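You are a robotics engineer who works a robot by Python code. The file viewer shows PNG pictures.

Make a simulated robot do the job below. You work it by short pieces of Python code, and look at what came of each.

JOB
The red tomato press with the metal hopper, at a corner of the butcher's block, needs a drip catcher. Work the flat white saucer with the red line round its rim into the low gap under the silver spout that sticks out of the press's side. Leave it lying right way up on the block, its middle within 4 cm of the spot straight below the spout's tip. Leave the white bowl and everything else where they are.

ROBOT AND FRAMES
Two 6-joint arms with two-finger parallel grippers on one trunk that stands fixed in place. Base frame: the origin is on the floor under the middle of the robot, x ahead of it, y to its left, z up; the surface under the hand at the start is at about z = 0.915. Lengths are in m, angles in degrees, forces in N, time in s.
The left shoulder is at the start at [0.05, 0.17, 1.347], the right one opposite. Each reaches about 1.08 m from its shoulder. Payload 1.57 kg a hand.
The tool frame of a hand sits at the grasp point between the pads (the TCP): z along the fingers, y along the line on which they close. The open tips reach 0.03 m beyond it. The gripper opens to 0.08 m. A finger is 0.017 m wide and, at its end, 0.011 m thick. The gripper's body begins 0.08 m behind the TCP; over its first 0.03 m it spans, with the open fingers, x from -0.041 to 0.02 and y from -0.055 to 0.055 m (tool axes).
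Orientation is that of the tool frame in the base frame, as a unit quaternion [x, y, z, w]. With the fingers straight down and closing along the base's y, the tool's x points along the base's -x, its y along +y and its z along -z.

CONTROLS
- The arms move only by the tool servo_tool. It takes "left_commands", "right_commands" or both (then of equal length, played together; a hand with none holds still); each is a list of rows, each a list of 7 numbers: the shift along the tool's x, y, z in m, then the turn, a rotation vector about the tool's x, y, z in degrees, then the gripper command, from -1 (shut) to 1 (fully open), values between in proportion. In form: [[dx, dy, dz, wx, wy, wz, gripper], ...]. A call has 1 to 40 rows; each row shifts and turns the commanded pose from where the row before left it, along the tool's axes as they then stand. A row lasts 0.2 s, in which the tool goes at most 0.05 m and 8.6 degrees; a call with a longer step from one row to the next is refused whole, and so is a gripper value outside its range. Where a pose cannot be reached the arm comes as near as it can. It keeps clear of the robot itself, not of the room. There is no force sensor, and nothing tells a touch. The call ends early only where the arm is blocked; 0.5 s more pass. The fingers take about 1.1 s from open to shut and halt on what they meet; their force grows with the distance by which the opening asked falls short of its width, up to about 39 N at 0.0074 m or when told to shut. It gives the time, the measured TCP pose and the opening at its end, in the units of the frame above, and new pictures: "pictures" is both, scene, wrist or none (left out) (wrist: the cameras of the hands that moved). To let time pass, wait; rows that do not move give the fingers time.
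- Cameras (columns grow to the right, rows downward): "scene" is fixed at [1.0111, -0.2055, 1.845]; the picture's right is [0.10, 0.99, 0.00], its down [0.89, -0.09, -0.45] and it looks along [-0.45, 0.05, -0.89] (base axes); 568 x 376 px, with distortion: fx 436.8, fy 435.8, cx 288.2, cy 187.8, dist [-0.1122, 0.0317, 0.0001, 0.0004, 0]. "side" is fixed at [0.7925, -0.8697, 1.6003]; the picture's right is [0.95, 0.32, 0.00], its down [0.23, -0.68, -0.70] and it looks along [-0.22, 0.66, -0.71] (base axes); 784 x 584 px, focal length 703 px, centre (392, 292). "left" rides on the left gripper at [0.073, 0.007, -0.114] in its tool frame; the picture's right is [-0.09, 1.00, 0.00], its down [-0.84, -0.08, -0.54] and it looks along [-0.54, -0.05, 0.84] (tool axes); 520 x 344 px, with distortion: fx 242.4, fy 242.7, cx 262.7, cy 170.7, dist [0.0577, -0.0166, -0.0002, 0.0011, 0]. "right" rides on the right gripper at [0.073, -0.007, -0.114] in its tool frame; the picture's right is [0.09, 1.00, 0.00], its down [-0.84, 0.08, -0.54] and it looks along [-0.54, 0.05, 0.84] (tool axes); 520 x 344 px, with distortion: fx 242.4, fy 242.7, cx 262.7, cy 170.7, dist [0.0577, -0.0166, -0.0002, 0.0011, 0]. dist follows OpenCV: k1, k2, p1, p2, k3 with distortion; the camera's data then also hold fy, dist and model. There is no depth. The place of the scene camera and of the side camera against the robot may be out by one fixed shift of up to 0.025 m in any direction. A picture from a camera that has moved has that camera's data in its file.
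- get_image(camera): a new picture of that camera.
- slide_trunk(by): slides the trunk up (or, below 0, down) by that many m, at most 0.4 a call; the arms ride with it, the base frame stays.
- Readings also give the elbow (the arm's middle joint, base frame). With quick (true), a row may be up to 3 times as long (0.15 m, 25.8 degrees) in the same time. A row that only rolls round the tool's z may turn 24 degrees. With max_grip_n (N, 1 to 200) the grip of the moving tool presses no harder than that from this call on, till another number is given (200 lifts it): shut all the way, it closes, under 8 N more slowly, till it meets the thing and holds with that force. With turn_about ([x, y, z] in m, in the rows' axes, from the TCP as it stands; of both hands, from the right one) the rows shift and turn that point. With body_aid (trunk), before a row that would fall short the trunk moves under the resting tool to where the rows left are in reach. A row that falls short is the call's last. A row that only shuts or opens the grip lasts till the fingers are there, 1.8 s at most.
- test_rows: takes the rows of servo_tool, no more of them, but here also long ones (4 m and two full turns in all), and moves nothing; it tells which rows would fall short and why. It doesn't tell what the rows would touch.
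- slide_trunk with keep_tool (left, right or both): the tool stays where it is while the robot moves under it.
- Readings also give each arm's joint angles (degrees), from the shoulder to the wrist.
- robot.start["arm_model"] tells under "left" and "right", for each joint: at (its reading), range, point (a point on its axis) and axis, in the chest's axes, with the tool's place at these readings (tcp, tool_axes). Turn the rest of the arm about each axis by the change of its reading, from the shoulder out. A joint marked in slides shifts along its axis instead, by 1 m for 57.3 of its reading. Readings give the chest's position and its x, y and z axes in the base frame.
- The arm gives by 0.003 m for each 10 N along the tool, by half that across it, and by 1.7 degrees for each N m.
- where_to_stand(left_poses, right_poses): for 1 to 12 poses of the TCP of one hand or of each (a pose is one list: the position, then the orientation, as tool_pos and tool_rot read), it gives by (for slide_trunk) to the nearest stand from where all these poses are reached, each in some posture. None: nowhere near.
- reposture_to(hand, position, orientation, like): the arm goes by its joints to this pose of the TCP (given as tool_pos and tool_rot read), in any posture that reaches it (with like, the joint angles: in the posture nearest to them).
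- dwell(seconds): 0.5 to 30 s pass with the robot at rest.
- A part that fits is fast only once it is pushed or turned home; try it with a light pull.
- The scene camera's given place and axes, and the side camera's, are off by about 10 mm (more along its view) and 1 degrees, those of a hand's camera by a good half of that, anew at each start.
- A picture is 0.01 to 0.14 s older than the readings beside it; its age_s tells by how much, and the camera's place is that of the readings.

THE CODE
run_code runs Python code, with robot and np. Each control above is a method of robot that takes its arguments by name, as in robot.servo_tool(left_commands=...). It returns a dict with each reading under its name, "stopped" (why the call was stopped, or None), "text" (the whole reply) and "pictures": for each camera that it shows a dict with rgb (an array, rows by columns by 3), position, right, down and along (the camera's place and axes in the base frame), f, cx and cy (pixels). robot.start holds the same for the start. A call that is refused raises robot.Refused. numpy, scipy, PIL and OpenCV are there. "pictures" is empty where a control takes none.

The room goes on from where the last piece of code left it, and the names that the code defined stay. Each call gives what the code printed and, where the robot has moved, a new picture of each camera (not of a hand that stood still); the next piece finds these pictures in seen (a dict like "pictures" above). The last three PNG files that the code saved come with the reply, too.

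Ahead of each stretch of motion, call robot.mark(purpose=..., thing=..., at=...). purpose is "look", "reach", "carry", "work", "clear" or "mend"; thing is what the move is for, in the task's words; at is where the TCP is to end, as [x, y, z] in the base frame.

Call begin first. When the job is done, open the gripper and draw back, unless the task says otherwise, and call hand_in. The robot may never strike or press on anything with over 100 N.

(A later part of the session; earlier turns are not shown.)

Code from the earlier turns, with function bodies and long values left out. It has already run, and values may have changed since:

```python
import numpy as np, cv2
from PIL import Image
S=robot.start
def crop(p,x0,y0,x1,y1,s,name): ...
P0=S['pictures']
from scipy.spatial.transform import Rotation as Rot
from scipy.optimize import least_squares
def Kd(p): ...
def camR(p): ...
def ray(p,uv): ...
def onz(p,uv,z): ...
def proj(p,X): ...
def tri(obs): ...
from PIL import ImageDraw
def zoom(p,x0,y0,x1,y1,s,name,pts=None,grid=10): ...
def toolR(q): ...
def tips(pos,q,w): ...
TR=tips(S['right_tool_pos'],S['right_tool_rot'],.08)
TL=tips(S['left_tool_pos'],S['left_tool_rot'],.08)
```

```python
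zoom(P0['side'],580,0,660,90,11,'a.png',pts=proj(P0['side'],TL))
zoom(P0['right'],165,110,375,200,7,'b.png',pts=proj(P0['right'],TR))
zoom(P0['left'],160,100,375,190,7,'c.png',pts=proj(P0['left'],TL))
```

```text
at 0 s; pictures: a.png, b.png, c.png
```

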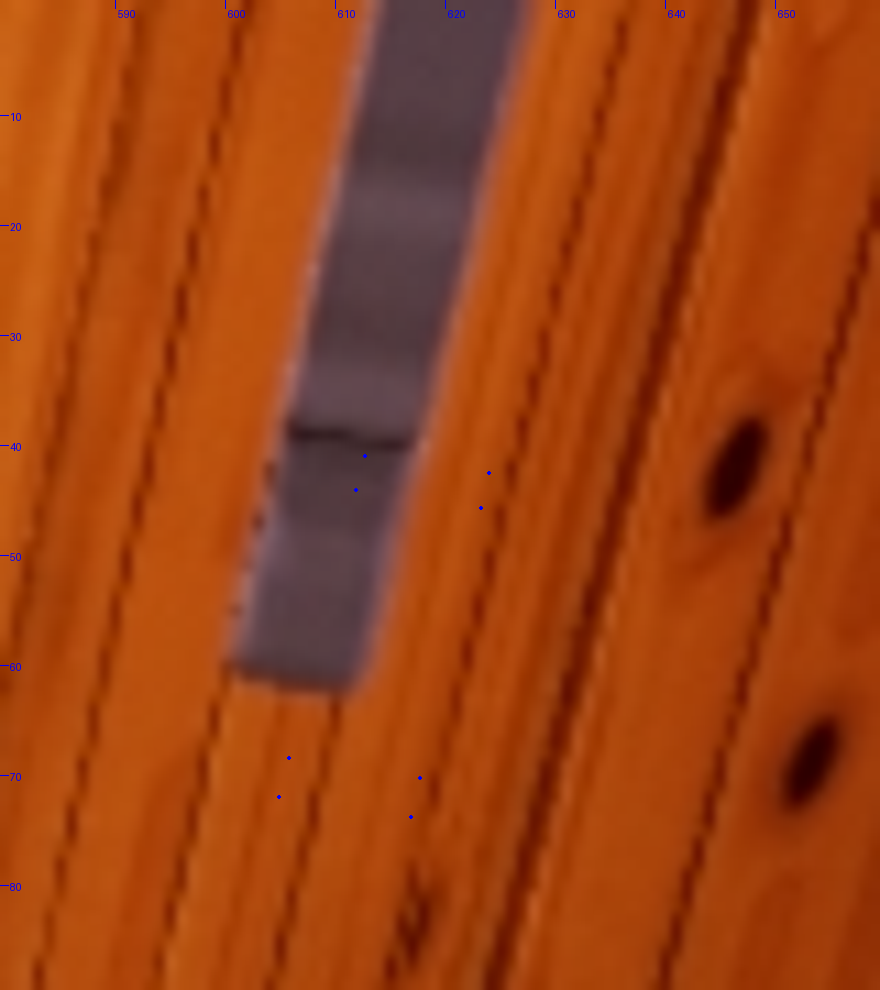

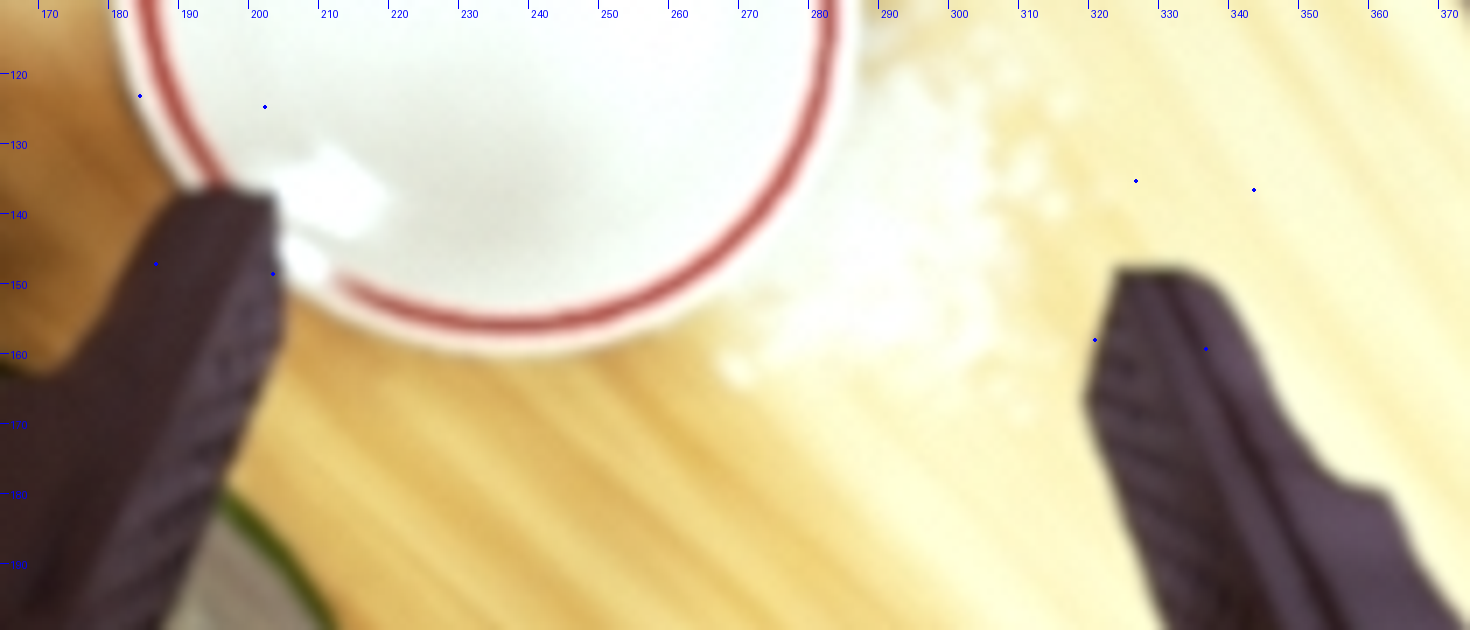

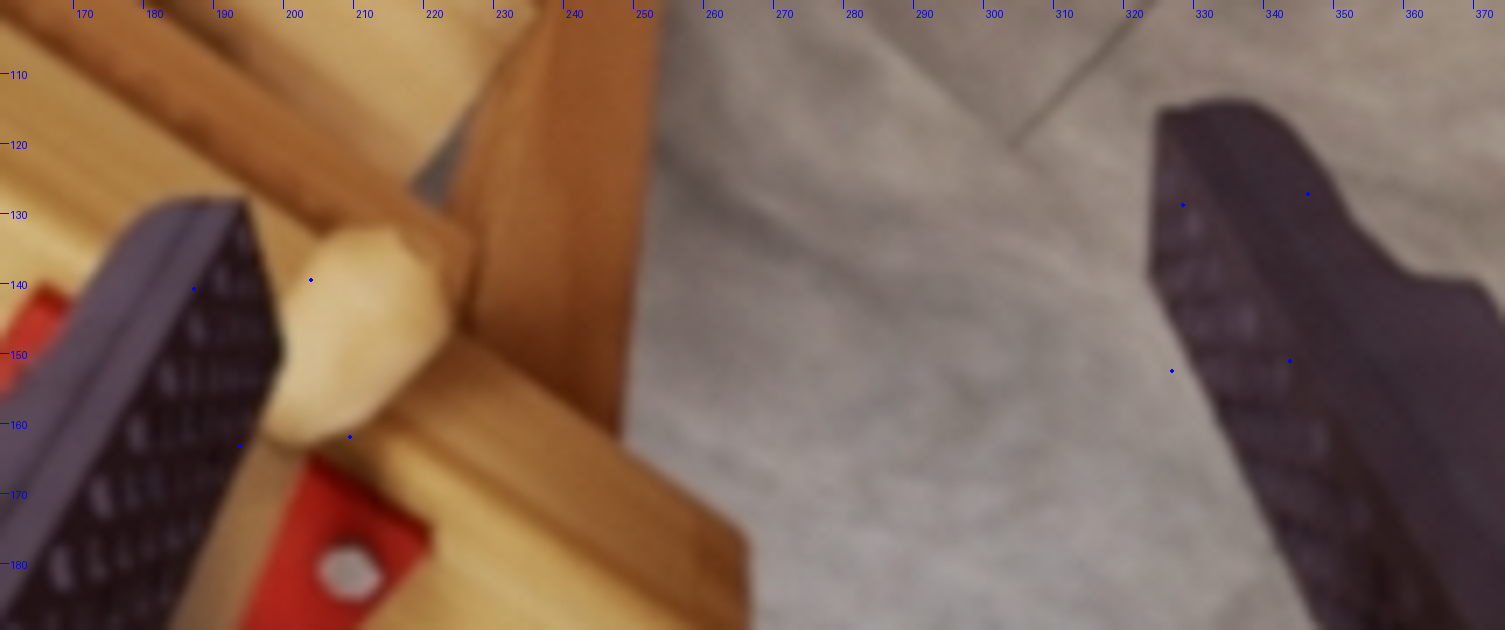

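```python
def topview(p,z,x0=.2,x1=1.15,y0=-.85,y1=.25,res=.001):
    xs=np.arange(x0,x1,res);ys=np.arange(y0,y1,res)
    Y,X=np.meshgrid(ys,xs)
    W=np.c_[X.ravel(),Y.ravel(),np.full(X.size,z)]
    c=(W-p['position'])@camR(p)
    K,d=Kd(p)
    n=c[:,:2]/np.maximum(c[:,2:3],1e-3); r2=(n**2).sum(1)
    f=1+d[0]*r2+d[1]*r2**2
    u=n[:,0]*f+2*d[2]*n[:,0]*n[:,1]+d[3]*(r2+2*n[:,0]**2)
    v=n[:,1]*f+d[2]*(r2+2*n[:,1]**2)+2*d[3]*n[:,0]*n[:,1]
    u=u*K[0,0]+K[0,2];v=v*K[1,1]+K[1,2]
    bad=(c[:,2]<.01)|(r2>2.2); u[bad]=-10
    return cv2.remap(p['rgb'],u.reshape(X.shape).astype('f4'),v.reshape(X.shape).astype('f4'),cv2.INTER_CUBIC)
def enh(im,k=4):
    g=im[...,2].astype('f4'); h=cv2.GaussianBlur(g,(0,0),1.0)-cv2.GaussianBlur(g,(0,0),15)
    return np.clip(128+k*h,0,255).astype('u1')
for k,n in (('scene','a'),('side','b'),('right','c')):
    Image.fromarray(enh(topview(P0[k],.915))).save(n+'.png')
```

```text
at 0 s; pictures: a.png, b.png, c.png
```

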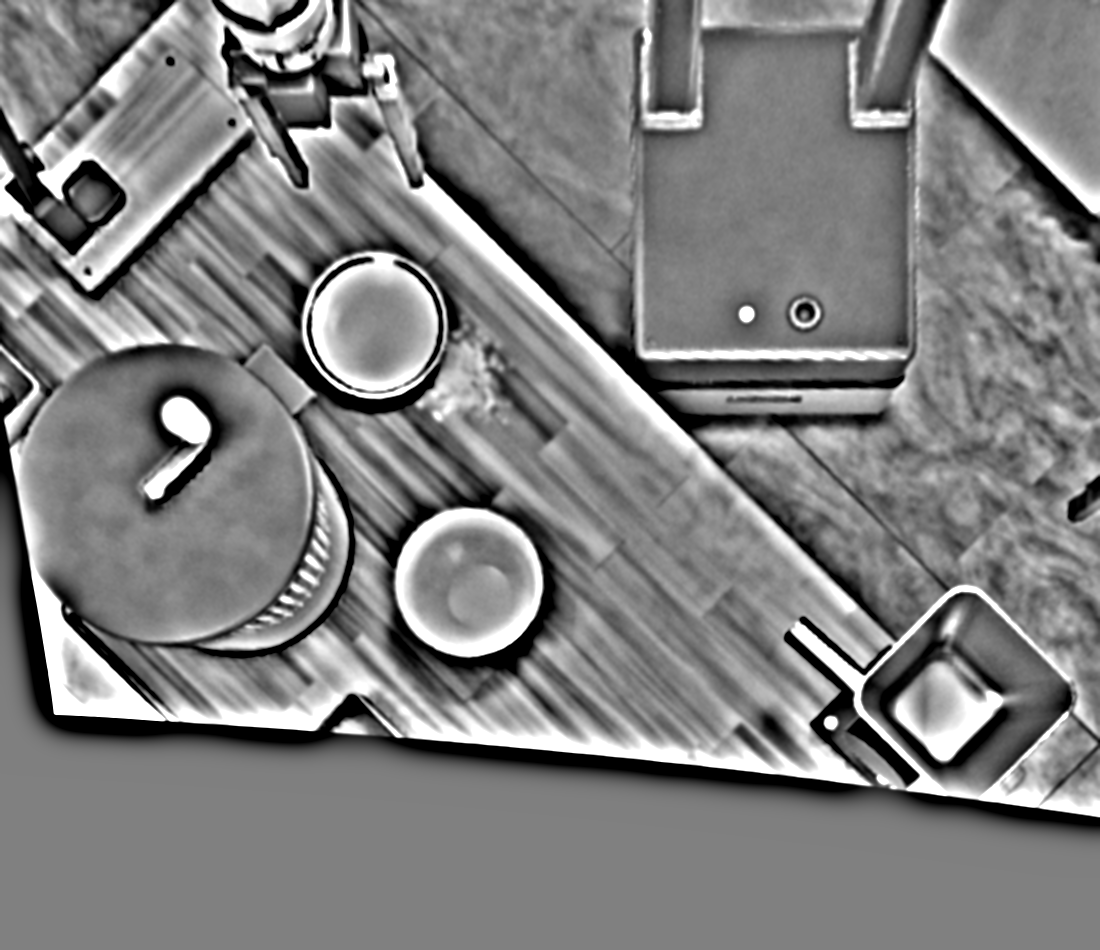

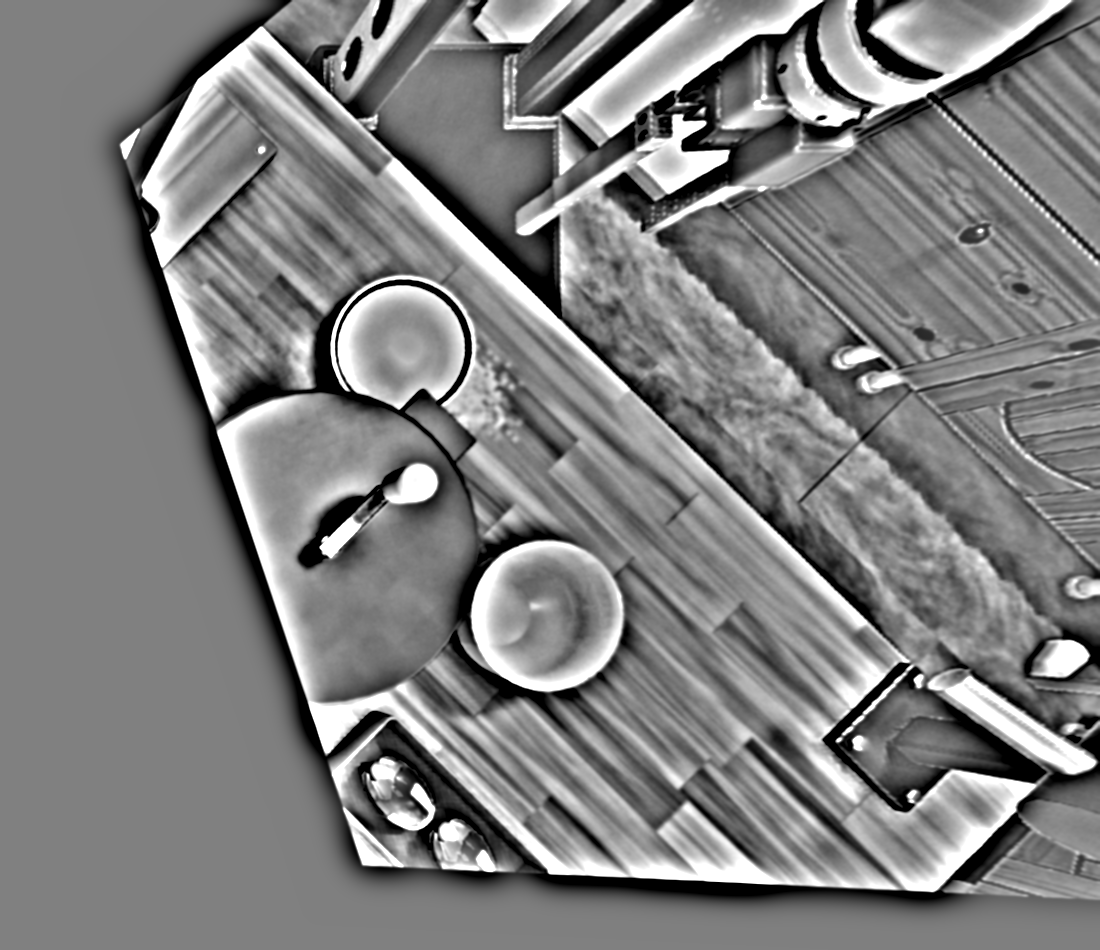

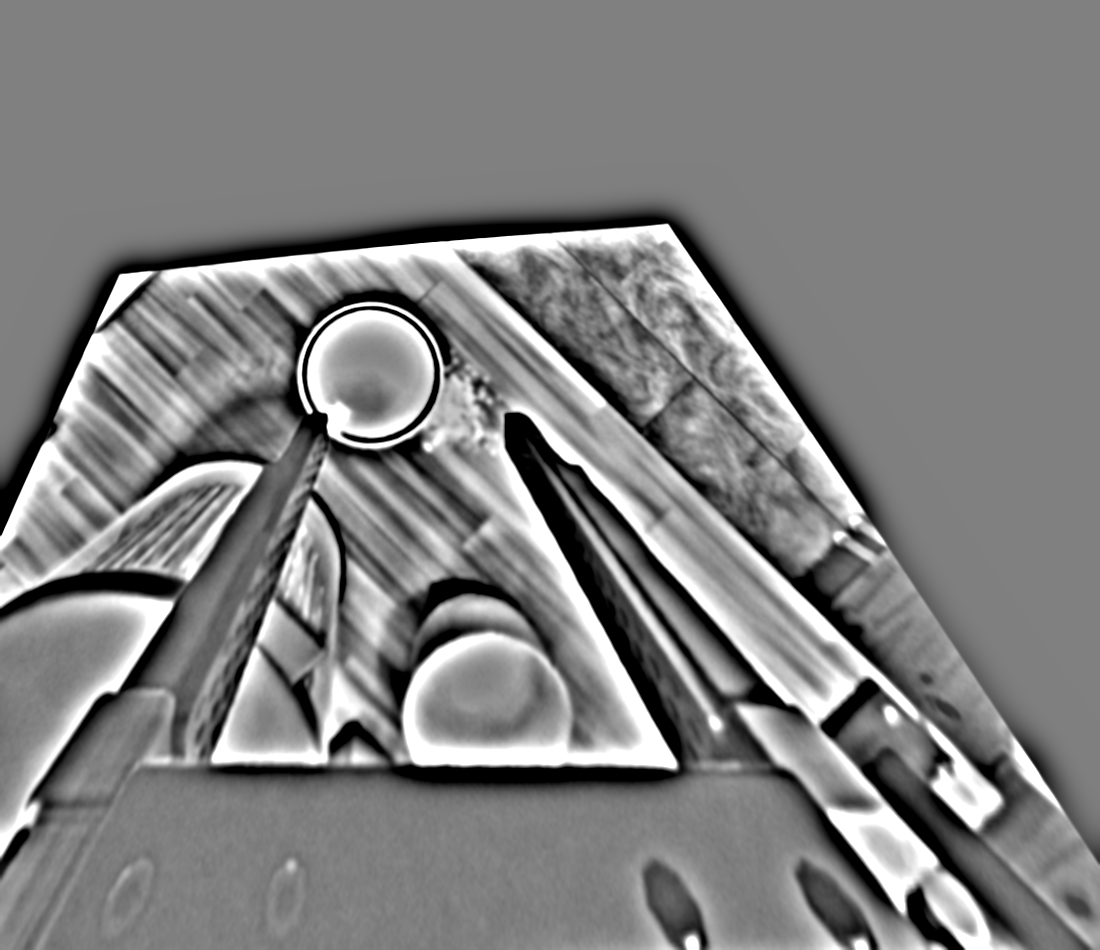

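```python
def tv2px(k,c,r): return proj(P0[k],[.2+r*.001,-.85+c*.001,.915])[0]
tab={'A':dict(scene=(449,247),side=(459,267),right=(440,282)),
'B':dict(scene=(263,257),side=(277,281),right=(259,291)),
'C':dict(scene=(567,425),side=(578,441)),'C2':dict(scene=(538,455),side=(550,471)),
'D':dict(scene=(686,479),side=(697,494),right=(668,512)),'D2':dict(scene=(657,508),side=(667,524)),
'E':dict(scene=(732,589),side=(743,602)),'E2':dict(scene=(703,617),side=(713,632)),
'F':dict(scene=(740,724),side=(752,738)),'G':dict(scene=(505,486),side=(515,505),right=(492,520)),
'H':dict(side=(628,394),right=(606,405))}
tab={n:{k:tv2px(k,*v) for k,v in d.items()} for n,d in tab.items()}
tab['speck']=dict(scene=(180.5,226),right=(270,162.5))
tab['corner']=dict(left=(267,197.5),right=(497.5,309))
tab['pb']=dict(side=(625.5,209.5),left=(166,140),right=(469,274))
tab['J']=dict(left=(129,124),side=(599.5,221),right=(455,262.5),scene=(372,296))
free={'bolt0':dict(scene=tv2px('scene',232,123),side=tv2px('side',262,150)),
'b1':dict(side=(638.5,203.5),right=(470,284.5)),'b2':dict(side=(677.7,236),scene=(373.8,346)),
'b3':dict(right=(481,300.5),left=(209.5,181)),
'tip':dict(side=(639,192.7),right=(453.5,330),scene=(349,302.5),left=(28.5,196.5)),
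'tab1':dict(scene=(129,222.5),side=(403,382),right=(208,246.5)),'tab2':dict(scene=(109.5,205.5),side=(348,405)),
'pc2':dict(side=(676.5,246.3),scene=(364.5,347.5)),
'knob':dict(scene=(74,238),side=(422.5,433))}
# fingertips: (cam, hand, side, xsign, outer, uv)
ft=[('right','right',-1,1,0,(203.5,137.5)),('right','right',-1,-1,0,(205,158)),('right','right',1,1,0,(324,148)),('right','right',1,-1,0,(319.5,167)),
('left','left',-1,1,0,(194.5,128)),('left','left',-1,-1,0,(200,150)),('left','left',1,1,0,(325,115.5)),('left','left',1,-1,0,(323.5,139)),
('side','right',-1,-1,1,(262,318)),('side','right',-1,1,1,(248,314.5)),('side','right',-1,-1,0,(267.5,311.5)),('side','right',1,-1,0,(300.5,256.8)),('side','right',1,1,0,(286.5,253.5)),('side','right',1,-1,1,(304,251.5)),
('side','left',-1,-1,1,(612,62.5)),('side','left',-1,1,1,(600.5,60.7)),
('scene','right',-1,-1,0,(131.3,148)),('scene','right',-1,1,0,(131.3,141.5)),('scene','right',-1,-1,1,(126,148.3)),('scene','right',1,-1,0,(170.8,144.3)),('scene','right',1,-1,1,(176,143.5)),
('scene','left',-1,-1,1,(459.5,241.5)),('scene','left',-1,1,1,(457,234)),('scene','left',1,-1,0,(506.5,236.3)),('scene','left',1,1,0,(503.8,228.3))]
def ringpts(p,c0,rmin,rmax,n=72,thr=40):
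    im=p['rgb'].astype('f4'); red=im[...,0]-.5*(im[...,1]+im[...,2]); out=[]
    dark=255-im[...,1]
    for a in np.linspace(0,2*np.pi,n,endpoint=False):
        rs=np.arange(rmin,rmax,.25); u=(c0[0]+rs*np.cos(a)).astype('f4'); v=(c0[1]+rs*np.sin(a)).astype('f4')
        r=cv2.remap(red,u[None],v[None],cv2.INTER_LINEAR)[0]
        gb=cv2.remap(im[...,1]-im[...,2],u[None],v[None],cv2.INTER_LINEAR)[0]
        ok=(r>thr)&(gb<.35*r)
        if ok.sum()<3: continue
        i=np.argmax(ok); j=i
        while j<len(ok) and ok[j]: j+=1
        if j-i<3 or j-i>30: continue
        w=r[i:j]-thr; rr=(rs[i:j]*w).sum()/w.sum()
        out.append((c0[0]+rr*np.cos(a),c0[1]+rr*np.sin(a)))
    return np.array(out)
ring={'scene':ringpts(P0['scene'],(155,194),20,31),'side':ringpts(P0['side'],(307,412),40,62),'right':ringpts(P0['right'],(234,109),40,54)}
print({k:len(v) for k,v in ring.items()})
cams=['scene','side','right','left']
def adj(p,d):
    q=dict(p);R=Rot.from_rotvec(d[3:6]).as_matrix()@camR(p)
    q['position']=np.array(p['position'])+d[:3];q['right'],q['down'],q['along']=R.T
    return q
tn=list(tab);fn=list(free)
def unpack(x):
    C={k:adj(P0[k],x[6*i:6*i+6]) for i,k in enumerate(cams)}
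    zt,fw,fth,fz=x[24:28]; rg=x[28:32]
    T=x[32:32+2*len(tn)].reshape(-1,2);F=x[32+2*len(tn):].reshape(-1,3)
    return C,zt,fw,fth,fz,rg,T,F
def res(x,verbose=False):
    C,zt,fw,fth,fz,rg,T,F=unpack(x);r=[]
    for i,k in enumerate(cams):
        s=(.015,.015) if i<2 else (.005,.01)
        r+=list(x[6*i:6*i+3]/s[0])+list(x[6*i+3:6*i+6]/s[1])
    r+=[(zt-.915)/.004,(fw-.008)/.001,(fth-.009)/.002,(fz-.03)/.001]
    for n,t in zip(tn,T):
        for k,uv in tab[n].items():
            e=proj(C[k],[t[0],t[1],zt])[0]-uv; r+=list(e/1.0)
            if verbose: print(n,k,e.round(1))
    for n,t in zip(fn,F):
        for k,uv in free[n].items():
            e=proj(C[k],t)[0]-uv; r+=list(e/.8)
            if verbose: print(n,k,e.round(1))
    for k,h,s,xs,o,uv in ft:
        X=np.array(S[h+'_tool_pos'])+toolR(S[h+'_tool_rot'])@np.array([xs*fw,s*(.04+o*fth),fz])
        e=proj(C[k],X)[0]-uv; r+=list(e/1.0)
        if verbose: print('ft',k,h,e.round(1))
    for k,pts in ring.items():
        W=onz(C[k],pts,rg[2]); e=np.linalg.norm(W[:,:2]-rg[:2],axis=1)-rg[3]; r+=list(e/.001)
        if verbose: print('ring',k,e.std(),e.mean())
    return np.array(r)
x0=np.r_[np.zeros(24),.915,.008,.009,.03,[.55,-.48,.935,.065],
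  np.concatenate([onz(P0[list(tab[n])[0]],list(tab[n].values())[0],.915)[0,:2] for n in tn]),
  np.concatenate([tri([(P0[k],np.array(v)) for k,v in free[n].items()])[0] for n in fn])]
sol=least_squares(res,x0,loss='soft_l1',x_scale=.01)
res(sol.x,True)
C,zt,fw,fth,fz,rg,T,F=unpack(sol.x)
print(sol.x[:24].reshape(4,6),zt,fw,fth,fz,rg)
for n,t in zip(tn,T):print(n,t)
for n,t in zip(fn,F):print(n,t)
cov=np.linalg.inv(sol.jac.T@sol.jac);print(np.sqrt(np.diag(cov))[:32])
```

```text
{'scene': 61, 'side': 55, 'right': 67}
A scene [-0.2 -0.7]
A side [-0.1 -0.9]
A right [-0.5  0.4]
B scene [-0.  -0.1]
B side [-2.5 -0.1]
B right [0.3 1.3]
C scene [ 0.1 -0.4]
C side [0.2 0.2]
C2 scene [ 0.4 -0.3]
C2 side [0.1 0.4]
D scene [-0.3 -0.1]
D side [0.6 0.8]
D right [ 0.9 -0.7]
D2 scene [-0.1  0. ]
D2 side [ 0.  -0.1]
E scene [ 0.  -0.7]
E side [0.3 0.2]
E2 scene [-0.1  0.1]
E2 side [-0.  -0.1]
F scene [ 0.3 -0. ]
F side [-0.1  0.3]
G scene [-0.2  1.1]
G side [-0. -0.]
G right [ 0.2 -0.8]
H side [-1. -2.]
H right [-0.6  1.5]
speck scene [0.4 0.2]
speck right [-0.2 -0.2]
corner left [-0.3  0.1]
corner right [0.4 0.3]
pb side [-0.4 -0.2]
pb left [0.3 0.3]
pb right [-0.6 -0.5]
J left [ 0.1 -0.7]
J side [2.4 1.6]
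J right [0.6 0.3]
J scene [-0.3 -1. ]
bolt0 scene [0.  0.1]
bolt0 side [-0. -0.]
b1 side [-0.  0.]
b1 right [0. 0.]
b2 side [-0.1 -0. ]
b2 scene [-0.   0.1]
b3 right [-0.1  0.1]
b3 left [ 0.  -0.1]
tip side [-0.4 -0.1]
tip right [-0.3 -0.1]
tip scene [1.  0.4]
tip left [-0.2  0.1]
tab1 scene [ 0.2 -0.2]
tab1 side [ 0.2 -0.1]
tab1 right [-0.2 -0.1]
tab2 scene [ 0.  -0.3]
tab2 side [0.1 0.1]
pc2 side [-0.1 -0. ]
pc2 scene [-0.   0.1]
knob scene [ 0.1 -0.5]
knob side [0.2 0.1]
ft right right [1.7 0.3]
ft right right [1.  0.1]
ft right right [-0.8 -0.4]
ft right right [-1.3  0. ]
ft left left [ 0.  -0.2]
ft left left [0.6 0.2]
ft left left [-0.4 -0. ]
ft left left [0.1 0.2]
ft side right [0.5 0.2]
ft side right [-0.1  0. ]
ft side right [-0.3 -1.1]
ft side right [-0.9  0.4]
ft side right [-0.5  0.5]
ft side right [-0.3 -1. ]
ft side left [-0.3 -0.5]
ft side left [ 0.3 -0.3]
ft scene right [-0.2  0. ]
ft scene right [ 0.2 -0. ]
ft scene right [-0.2  0.3]
ft scene right [-0.6 -0.4]
ft scene right [-0.5 -0.1]
ft scene left [0.3 0.6]
ft scene left [0.5 0. ]
ft scene left [-0.3  0.1]
ft scene left [-0.2  0.2]
ring scene 0.0001928568288962201 7.862873811039929e-05
ring side 0.00010554950075978771 8.925377066348883e-05
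ring right 7.050801667837907e-05 -0.0001417397117166226
[[ 0.0044 -0.0103 -0.004  -0.0046 -0.0193 -0.0053]
 [ 0.0033 -0.0176  0.005  -0.01   -0.002  -0.0059]
 [-0.0096 -0.0005  0.0034 -0.0019  0.0014  0.0004]
 [ 0.0102  0.0037 -0.0022  0.0003 -0.0006 -0.0071]] 0.9125220505622437 0.00782001020266344 0.010838948339123041 0.02990039274504305 [ 0.5597 -0.4798  0.9296  0.0643]
A [ 0.4728 -0.4108]
B [ 0.483  -0.5947]
C [ 0.6492 -0.2947]
C2 [ 0.679 -0.323]
D [ 0.704 -0.178]
D2 [ 0.7327 -0.2064]
E [ 0.8117 -0.1318]
E2 [ 0.8409 -0.1612]
F [ 0.9472 -0.1239]
G [ 0.7125 -0.3574]
H [ 0.5999 -0.2415]
speck [ 0.6397 -0.4234]
corner [0.9936 0.1591]
pb [0.8721 0.0225]
J [ 0.842  -0.0203]
bolt0 [ 0.3654 -0.6156  0.9306]
b1 [0.8886 0.0244 0.9266]
b2 [ 0.9477 -0.0386  0.9304]
b3 [0.9388 0.0746 0.9286]
tip [ 0.8732 -0.0873  1.027 ]
tab1 [ 0.6771 -0.495   1.0518]
tab2 [ 0.6359 -0.5371  1.052 ]
pc2 [ 0.9479 -0.0569  0.9264]
knob [ 0.7197 -0.5779  1.1059]
[0.004  0.0049 0.0025 0.0047 0.0048 0.0024 0.0034 0.0016 0.0034 0.0032 0.004  0.0026 0.0009 0.0008 0.0014 0.0033 0.0046 0.0025 0.0012 0.0011 0.0015 0.006
 0.0068 0.0048 0.0015 0.0002 0.0007 0.001  0.0008 0.0008 0.0013 0.0002]
at 0 s; pictures: none, as the robot has not moved
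```

```python
def circ(c,r,z,n=60):
    a=np.linspace(0,2*np.pi,n,endpoint=False);return np.c_[c[0]+r*np.cos(a),c[1]+r*np.sin(a),np.full(n,z)]
def fitcirc(obs,x0):
    def f(x): return np.concatenate([np.linalg.norm(onz(p,pts,x[2])[:,:2]-x[:2],axis=1)-x[3] for p,pts in obs])
    s=least_squares(f,x0);return s.x,np.abs(s.fun).max()
bowl=fitcirc([(C['scene'],[(162,300),(196,264),(230,295),(194,332),(172,274),(220,273),(171,322),(219,321)]),
 (C['side'],[(496,372),(548,328),(620,385),(565,428)]),(C['right'],[(245,270),(284,246),(323,269)])],[.8,-.38,.98,.07])
print('bowl',bowl)
lid=fitcirc([(C['scene'],[(70,209),(128,262),(55,338),(0,272),(110,305)]),(C['side'],[(460,399),(301,535),(612,550),(560,437),(345,438)])],[.75,-.6,1.05,.12])
print('lid',lid)
print('crank knob',tri([(C['side'],np.array((631,153))),(C['left'],np.array((211,147)))]))
print('crank knob end',tri([(C['side'],np.array((626,150))),(C['left'],np.array((214.5,141)))]))
print('hopper corner',tri([(C['side'],np.array((669,60))),(C['scene'],np.array((423,275)))]))
print('hopper corner2',tri([(C['side'],np.array((738,102))),(C['scene'],np.array((384,330)))]))
# saucer outer rim
def outer(p,c0,rmin,rmax,n=72):
    im=p['rgb'][...,2].astype('f4');out=[]
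    for a in np.linspace(0,2*np.pi,n,endpoint=False):
        rs=np.arange(rmin,rmax,.25); u=(c0[0]+rs*np.cos(a)).astype('f4'); v=(c0[1]+rs*np.sin(a)).astype('f4')
    return out
rim=fitcirc([(C['scene'],[(125.3,198),(159,167),(185.2,191),(152,222.3)]),(C['side'],[(246.5,416),(313,360.3),(303,464)]),(C['right'],[(180.7,104),(232,55.5),(287.5,110),(237,160.3)])],[.56,-.48,.93,.07])
print('rim',rim)
E0=np.array([.5999,-.2415]);E1=np.array([.9936,.1591]);U=(E1-E0)/np.linalg.norm(E1-E0);V=np.array([U[1],-U[0]])
def uv(p):p=np.array(p)[:2]-E0;return np.array([p@U,p@V])
for n,p in dict(saucer=rg,bowl=bowl[0],lid=lid[0],tip=F[4],tab1=F[5],tab2=F[6],pb=T[13],pc2=F[7],lhand=S['left_tool_pos'],rhand=S['right_tool_pos']).items():print(n,uv(p))
zoom(C['side'],470,310,650,460,6,'a.png',pts=proj(C['side'],circ(bowl[0],bowl[0][3],bowl[0][2])))
tv=topview(C['scene'],zt); Image.fromarray(tv).save('b.png')
print(robot.test_rows(right_commands=[[0,-.09,0.17,0,0,-60,1]])['text'])
print(robot.test_rows(right_commands=[[0,-.09,0.03,0,0,-60,1]])['text'])
def yawq(y): return (Rot.from_euler('z',y,degrees=True)*Rot.from_quat([0,1,0,0])).as_quat()
print(robot.where_to_stand(right_poses=[[.52,-.55,.951,*yawq(60)],[.825,-.135,.951,*yawq(45)]])['text'])
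```

```text
bowl (array([ 0.8203, -0.3809,  0.9792,  0.0678]), np.float64(0.0016676914536897375))
lid (array([ 0.7626, -0.6206,  1.0556,  0.1258]), np.float64(0.0027909352453874964))
crank knob (array([0.8631, 0.0994, 0.9634]), [array([ 0.6, -0.2]), array([-0.2, -0.8])])
crank knob end (array([0.8552, 0.1055, 0.9633]), [array([ 0.8, -0.2]), array([-0.3, -0.9])])
hopper corner (array([0.8684, 0.0141, 1.1634]), [array([-0.7, -0.4]), array([-0. ,  0.6])])
hopper corner2 (array([ 0.9476, -0.0658,  1.1651]), [array([-3.1, -1.4]), array([-0.3,  2.6])])
rim (array([ 0.5599, -0.4794,  0.9306,  0.0706]), np.float64(0.0005739546957854724))
saucer [-0.1981  0.1383]
bowl [0.0551 0.2549]
lid [-0.1563  0.3818]
tip [0.3015 0.0868]
tab1 [-0.1266  0.2327]
tab2 [-0.1856  0.2328]
pb [0.3791 0.0091]
pc2 [0.3756 0.1189]
lhand [ 0.4293 -0.1506]
rhand [-0.1969  0.0889]
right hand would fall short: row 1 (row 1: the arm can't take that pose from this posture; short by 0.192 m and 59.0 degrees; no clear posture reaches the last pose from here; with body_aid the robot looks for a place from which the rows are in reach)
right hand would fall short: row 1 (row 1: the arm can't take that pose from this posture; short by 0.09 m and 56.0 degrees; no clear posture reaches the last pose from here; with body_aid the robot looks for a place from which the rows are in reach)
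by: None
at 0 s; pictures: scene, side, a.png, b.png
```

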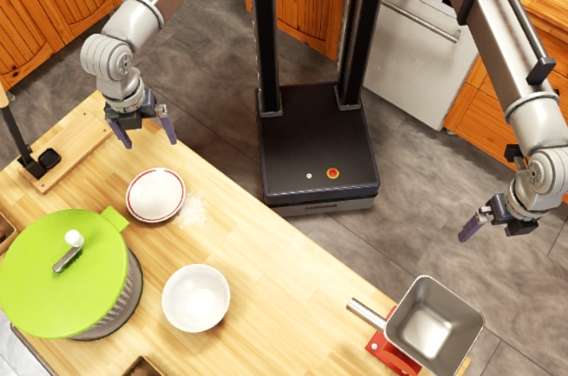

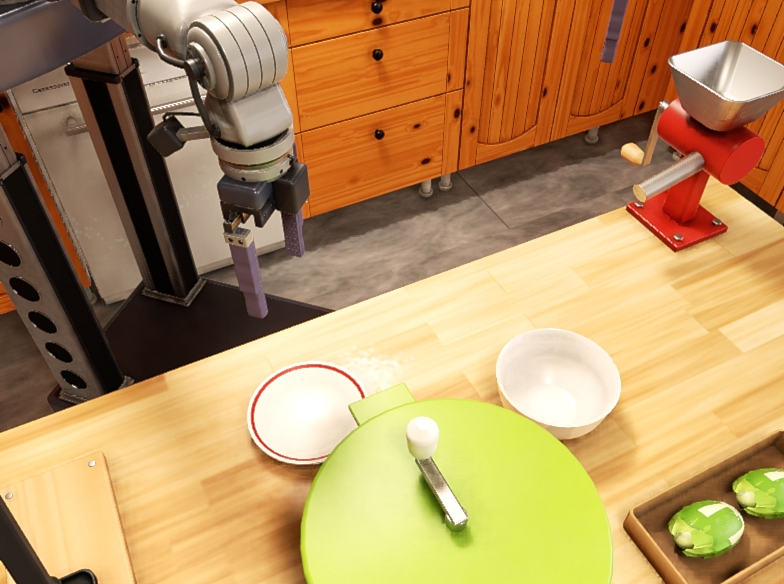

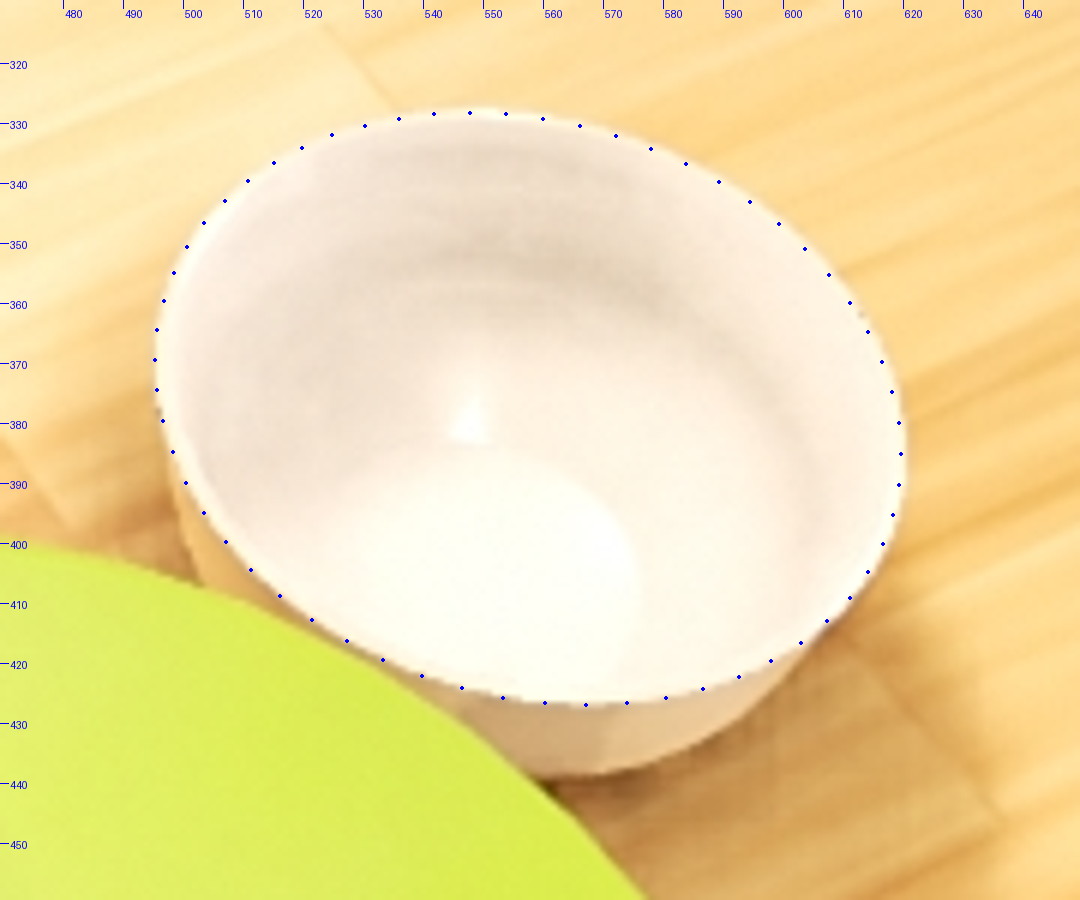

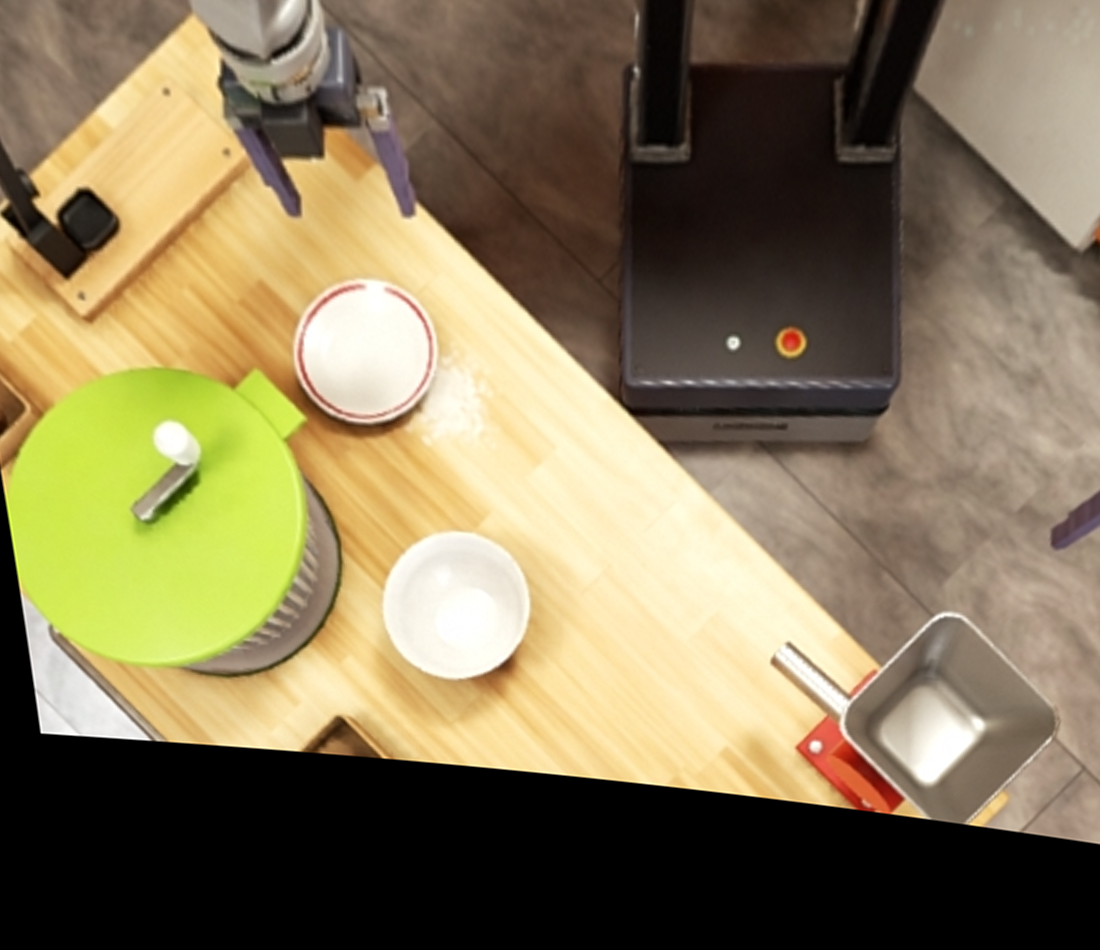

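```python
for row in ([0,-.09,0,0,0,0,1],[0,0,0,0,0,-60,1],[0,-.09,0,0,0,-60,1],[0,0,.01,0,0,0,1],[0,0,.02,0,0,0,1],[0,0,.03,0,0,0,1],[0,0,.05,0,0,0,1],[0,0,.17,0,0,0,1],[0,0,-.03,0,0,0,1],[0,0,0,0,-10,0,1],[0,0,0,0,10,0,1]):
    print(row,robot.test_rows(right_commands=[row])['text'])
for ps in ([[.52,-.55,.951,*yawq(60)]],[[.825,-.135,.951,*yawq(45)]],[[.52,-.55,1.1243,*yawq(60)]],[[.52,-.55,.951,*yawq(0)]],[[.52,-.55,.945,*yawq(0)]],[[.52,-.55,.9743,*yawq(0)]]):
    print(ps,robot.where_to_stand(right_poses=[[float(a) for a in p] for p in ps])['text'])
```

```text
[0, -0.09, 0, 0, 0, 0, 1] every row is in reach
[0, 0, 0, 0, 0, -60, 1] every row is in reach
[0, -0.09, 0, 0, 0, -60, 1] every row is in reach
[0, 0, 0.01, 0, 0, 0, 1] right hand would fall short: row 1 (row 1: the arm can't take that pose from this posture; short by 0.01 m and 0.0 degrees; no clear posture reaches the last pose from here; with body_aid the robot looks for a place from which the rows are in reach)
[0, 0, 0.02, 0, 0, 0, 1] right hand would fall short: row 1 (row 1: the arm can't take that pose from this posture; short by 0.02 m and 0.0 degrees; no clear posture reaches the last pose from here; with body_aid the robot looks for a place from which the rows are in reach)
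[0, 0, 0.03, 0, 0, 0, 1] right hand would fall short: row 1 (row 1: the arm can't take that pose from this posture; short by 0.029 m and 0.0 degrees; no clear posture reaches the last pose from here; with body_aid the robot looks for a place from which the rows are in reach)
[0, 0, 0.05, 0, 0, 0, 1] right hand would fall short: row 1 (row 1: the arm can't take that pose from this posture; short by 0.049 m and 0.0 degrees; the last pose is in reach with the trunk moved by -0.05 m; with body_aid the robot looks for a place from which the rows are in reach)
[0, 0, 0.17, 0, 0, 0, 1] right hand would fall short: row 1 (row 1: the arm can't take that pose from this posture; short by 0.169 m and 0.0 degrees; no clear posture reaches the last pose from here; with body_aid the robot looks for a place from which the rows are in reach)
[0, 0, -0.03, 0, 0, 0, 1] right hand would fall short: row 1 (row 1: the arm can't take that pose from this posture; short by 0.031 m and 0.0 degrees; no clear posture reaches the last pose from here; it does with the tool turned by [-30.0, 0.0, 0.0] degrees about the base axes; with body_aid the robot looks for a place from which the rows are in reach)
[0, 0, 0, 0, -10, 0, 1] every row is in reach
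[0, 0, 0, 0, 10, 0, 1] every row is in reach
[[0.52, -0.55, 0.951, np.float64(-0.49999999999999994), np.float64(0.8660254037844387), np.float64(0.0), np.float64(0.0)]] by: None
[[0.825, -0.135, 0.951, np.float64(-0.3826834323650898), np.float64(0.9238795325112867), np.float64(0.0), np.float64(0.0)]] by: None
[[0.52, -0.55, 1.1243, np.float64(-0.49999999999999994), np.float64(0.8660254037844387), np.float64(0.0), np.float64(0.0)]] by: None
[[0.52, -0.55, 0.951, np.float64(0.0), np.float64(1.0), np.float64(0.0), np.float64(0.0)]] by: None
[[0.52, -0.55, 0.945, np.float64(0.0), np.float64(1.0), np.float64(0.0), np.float64(0.0)]] by: None
[[0.52, -0.55, 0.9743, np.float64(0.0), np.float64(1.0), np.float64(0.0), np.float64(0.0)]] by: None
at 0 s; pictures: scene, side
```

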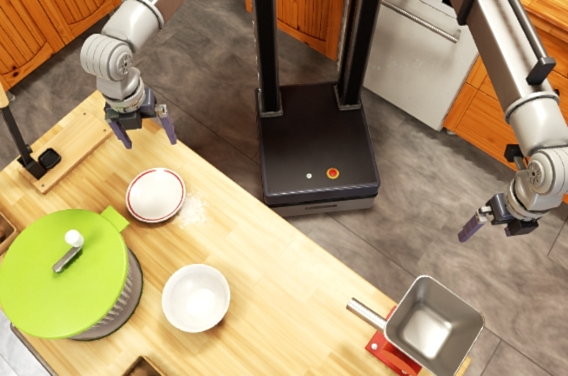

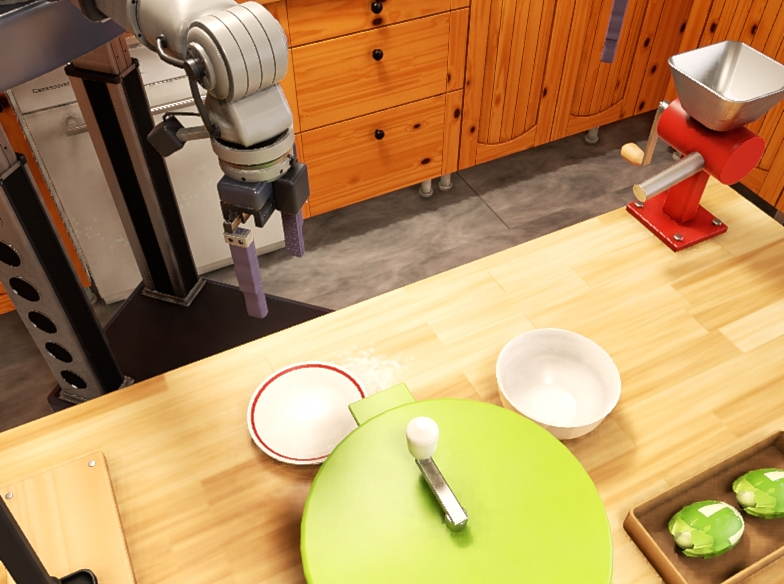

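```python
def plane(p,a,b):
    n=np.cross(ray(p,a)[0],ray(p,b)[0]);return n/np.linalg.norm(n),p['position']
n2,o2=plane(C['side'],(50,584),(0,513))
for uv_ in ((28,158),(15,130),(3,107),(0,92)):
    v=ray(C['scene'],uv_)[0];o=C['scene']['position'];print(uv_,o+v*((o2-o)@n2)/(v@n2))
ang0=np.degrees(np.arctan2(U[1],U[0]))
c0=uv([.5598,-.4796]); tip=F[4].copy(); goal=uv(tip)-[.006,0]
Lb=.33; D=.0662
def centre(u):
    s=np.clip((u-c0[0])/Lb,None,1)
    v=goal[1]+(c0[1]-goal[1])*((1-s)**2 if s>=0 else 1-2*s)
    dv=-2*(c0[1]-goal[1])*(1-max(s,0))/Lb
    return E0+U*u+V*v, ang0-np.degrees(np.arctan(dv))
def handpose(u):
    c,y=centre(u);d=np.array([np.cos(np.radians(y)),np.sin(np.radians(y))]);return c-D*d,y
def rows_for(pos,q,poses,g=1):
    p=np.array(pos,float);R=Rot.from_quat(q);out=[]
    for P,Q in poses:
        Q=Rot.from_quat(Q);d=R.inv().apply(np.array(P)-p);w=(R.inv()*Q).as_rotvec(degrees=True)
        out.append([*map(float,d),*map(float,w),g]);p=np.array(P);R=Q
    return out
def ease(n,k):
    w=np.minimum(1,np.minimum(np.arange(1,n+1),np.arange(n,0,-1))/(k+1.));return np.cumsum(w)/w.sum()
ustart=c0[0]-.018
hs,ys=handpose(ustart);print('start',hs,ys,'end',handpose(goal[0]))
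z0=S['right_tool_pos'][2];p0=np.array(S['right_tool_pos'])
appr=[(np.r_[p0[:2]+(hs-p0[:2])*s,z0],yawq(ys*s)) for s in ease(10,2)]
push=[(np.r_[handpose(u)[0],z0],yawq(handpose(u)[1])) for u in ustart+(goal[0]-ustart)*ease(28,4)]
r=rows_for(p0,S['right_tool_rot'],appr+push);print(np.array(r).round(4))
print(robot.test_rows(right_commands=r)['text'])
pts=np.concatenate([circ(centre(u)[0],.0706,.9306,40) for u in np.linspace(c0[0],goal[0],6)])
zoom(C['scene'],80,130,440,376,4,'a.png',pts=proj(C['scene'],pts),grid=20)
```

```text
(28, 158) [ 0.4659 -0.7659  0.9949]
(15, 130) [ 0.4467 -0.7517  1.0817]
(3, 107) [ 0.435  -0.7423  1.1481]
(0, 92) [ 0.4209 -0.7338  1.1782]
start [ 0.521  -0.5553] 62.83007529166486 end (array([ 0.8226, -0.1388]), np.float64(45.49770985102477))
[[ 0.0002 -0.0046  0.      0.0026 -0.1146 -2.5033  1.    ]
 [ 0.0008 -0.0092  0.      0.      0.     -5.2358  1.    ]
 [ 0.0024 -0.0137  0.      0.      0.     -7.8538  1.    ]
 [ 0.0043 -0.0132  0.      0.      0.     -7.8538  1.    ]
 [ 0.006  -0.0125  0.      0.      0.     -7.8538  1.    ]
 [ 0.0077 -0.0116  0.      0.      0.     -7.8538  1.    ]
 [ 0.0092 -0.0104  0.      0.      0.     -7.8538  1.    ]
 [ 0.0105 -0.009   0.      0.      0.     -7.8538  1.    ]
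 [ 0.0078 -0.005   0.      0.      0.     -5.2358  1.    ]
 [ 0.0041 -0.0021  0.      0.      0.     -2.6179  1.    ]
 [-0.0045  0.      0.      0.      0.      0.      1.    ]
 [-0.0089  0.      0.      0.      0.      0.      1.    ]
 [-0.0134  0.0004  0.      0.      0.      0.3747  1.    ]
 [-0.0178  0.0008  0.      0.      0.      0.849   1.    ]
 [-0.0221  0.001   0.      0.      0.      1.0715  1.    ]
 [-0.022   0.001   0.      0.      0.      1.0824  1.    ]
 [-0.0219  0.0011  0.      0.      0.      1.0926  1.    ]
 [-0.0218  0.0011  0.      0.      0.      1.1022  1.    ]
 [-0.0217  0.0011  0.      0.      0.      1.1111  1.    ]
 [-0.0217  0.0011  0.      0.      0.      1.1193  1.    ]
 [-0.0216  0.0011  0.      0.      0.      1.1267  1.    ]
 [-0.0215  0.0011  0.      0.      0.      1.1333  1.    ]
 [-0.0215  0.0011  0.      0.      0.      1.139   1.    ]
 [-0.0214  0.0011  0.      0.      0.      1.1439  1.    ]
 [-0.0214  0.0011  0.      0.      0.      1.1479  1.    ]
 [-0.0214  0.0011  0.      0.      0.      1.151   1.    ]
 [-0.0213  0.0011  0.      0.      0.      1.1532  1.    ]
 [-0.0213  0.0011  0.      0.      0.      1.1544  1.    ]
 [-0.0213  0.0003  0.      0.      0.      0.3804  1.    ]
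 [-0.0213 -0.      0.      0.      0.      0.      1.    ]
 [-0.0213  0.      0.      0.      0.      0.      1.    ]
 [-0.0213 -0.      0.      0.      0.      0.      1.    ]
 [-0.0213 -0.      0.      0.      0.      0.      1.    ]
 [-0.0213 -0.      0.      0.      0.      0.      1.    ]
 [-0.017   0.      0.      0.      0.      0.      1.    ]
 [-0.0128 -0.      0.      0.      0.      0.      1.    ]
 [-0.0085  0.      0.      0.      0.      0.      1.    ]
 [-0.0043 -0.      0.      0.      0.      0.      1.    ]]
right hand would fall short: row 25 (row 25: the arm can't take that pose from this posture; short by 0.011 m and 1.0 degrees; another posture of the arm reaches the last pose; with body_aid the robot looks for a place from which the rows are in reach)
at 0 s; pictures: scene, side, a.png
```

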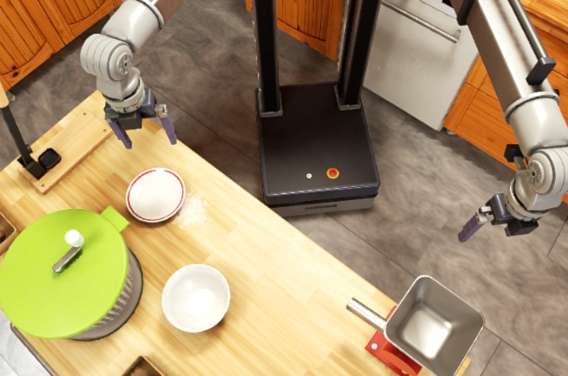

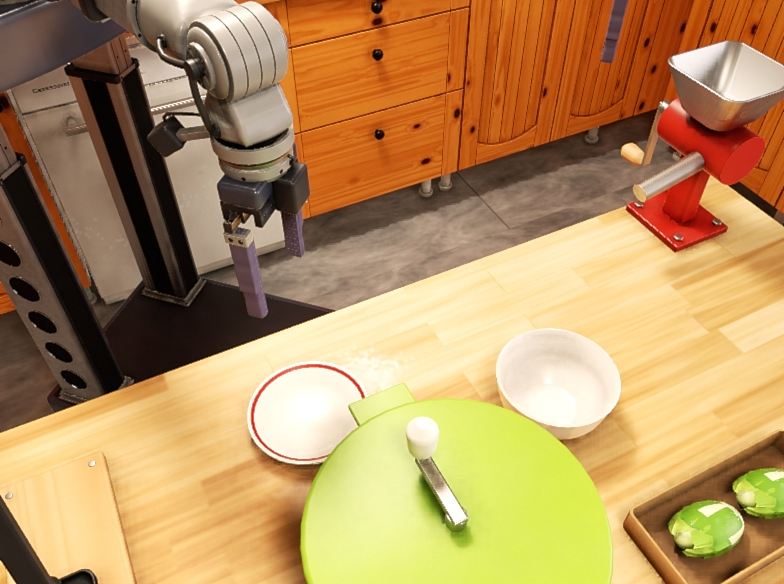

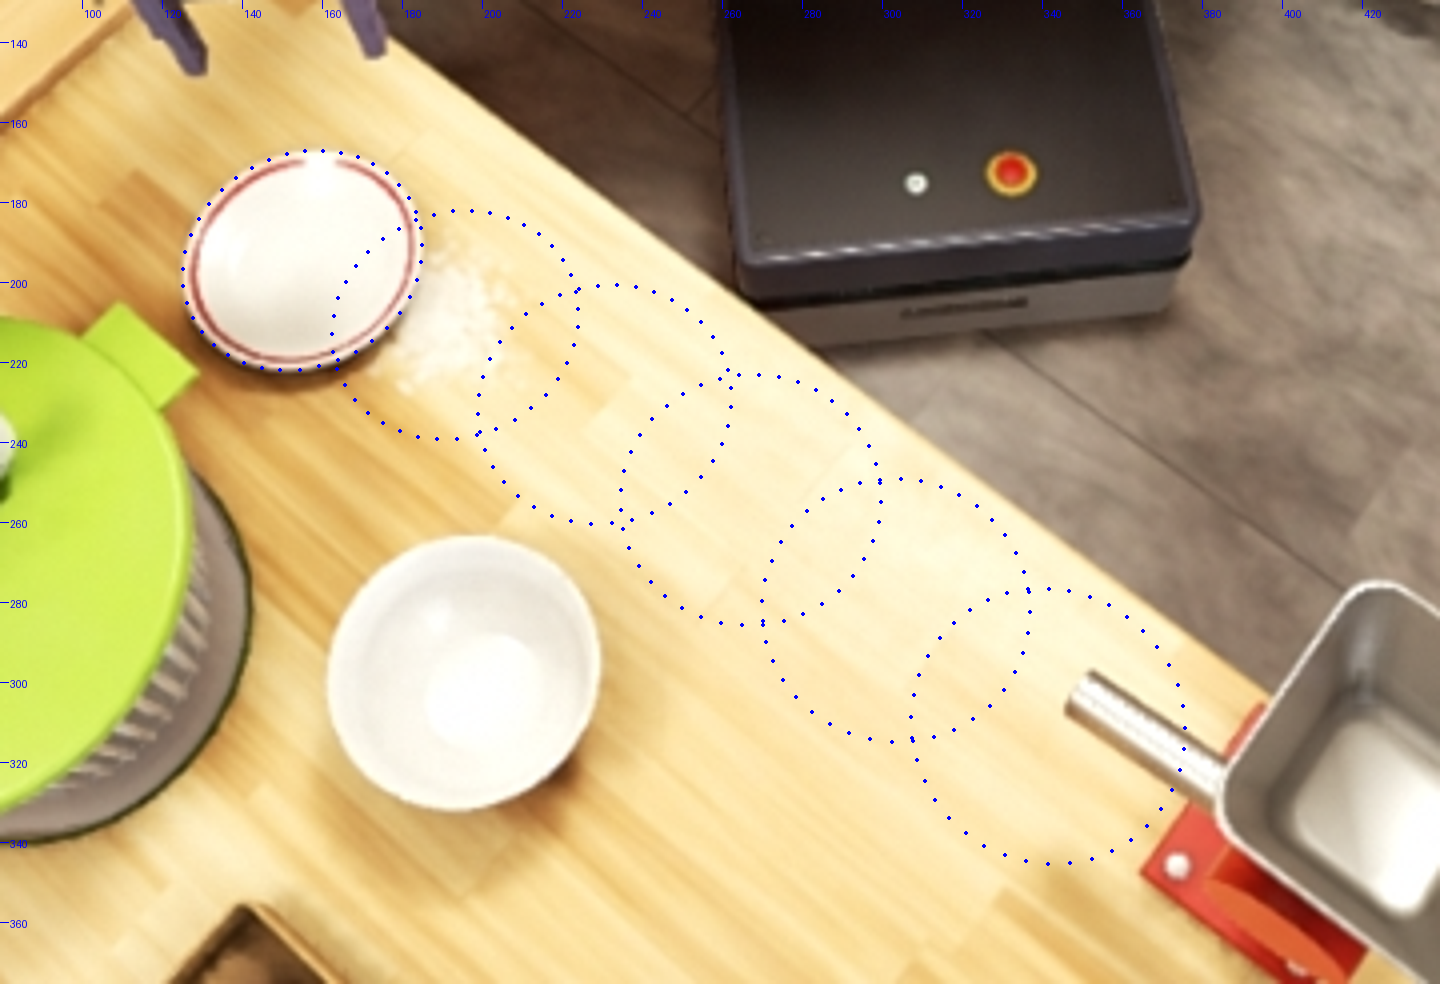

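```python
for wx,wy in ((0,0),(0,-.1),(0,.1),(0,-.05),(0,.05),(.1,0),(-.1,0)):
    rr=[list(a) for a in r]
    for a in rr: a[2]=0.;a[3]=0.;a[4]=0.
    rr[0][3]=wx;rr[0][4]=wy
    print(wx,wy,robot.test_rows(right_commands=rr)['text'])
print(robot.test_rows(right_commands=rr).keys())
```

```text
0 0 every row is in reach
0 -0.1 right hand would fall short: row 25 (row 25: the arm can't take that pose from this posture; short by 0.011 m and 1.0 degrees; another posture of the arm reaches the last pose; with body_aid the robot looks for a place from which the rows are in reach)
0 0.1 every row is in reach
0 -0.05 right hand would fall short: row 25 (row 25: the arm can't take that pose from this posture; short by 0.011 m and 1.0 degrees; another posture of the arm reaches the last pose; with body_aid the robot looks for a place from which the rows are in reach)
0 0.05 every row is in reach
0.1 0 every row is in reach
-0.1 0 right hand would fall short: row 25 (row 25: the arm can't take that pose from this posture; short by 0.011 m and 1.0 degrees; another posture of the arm reaches the last pose; with body_aid the robot looks for a place from which the rows are in reach)
dict_keys(['stopped', 'text', 'right hand would fall short', 'pictures'])
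at 0 s; pictures: scene, side
```

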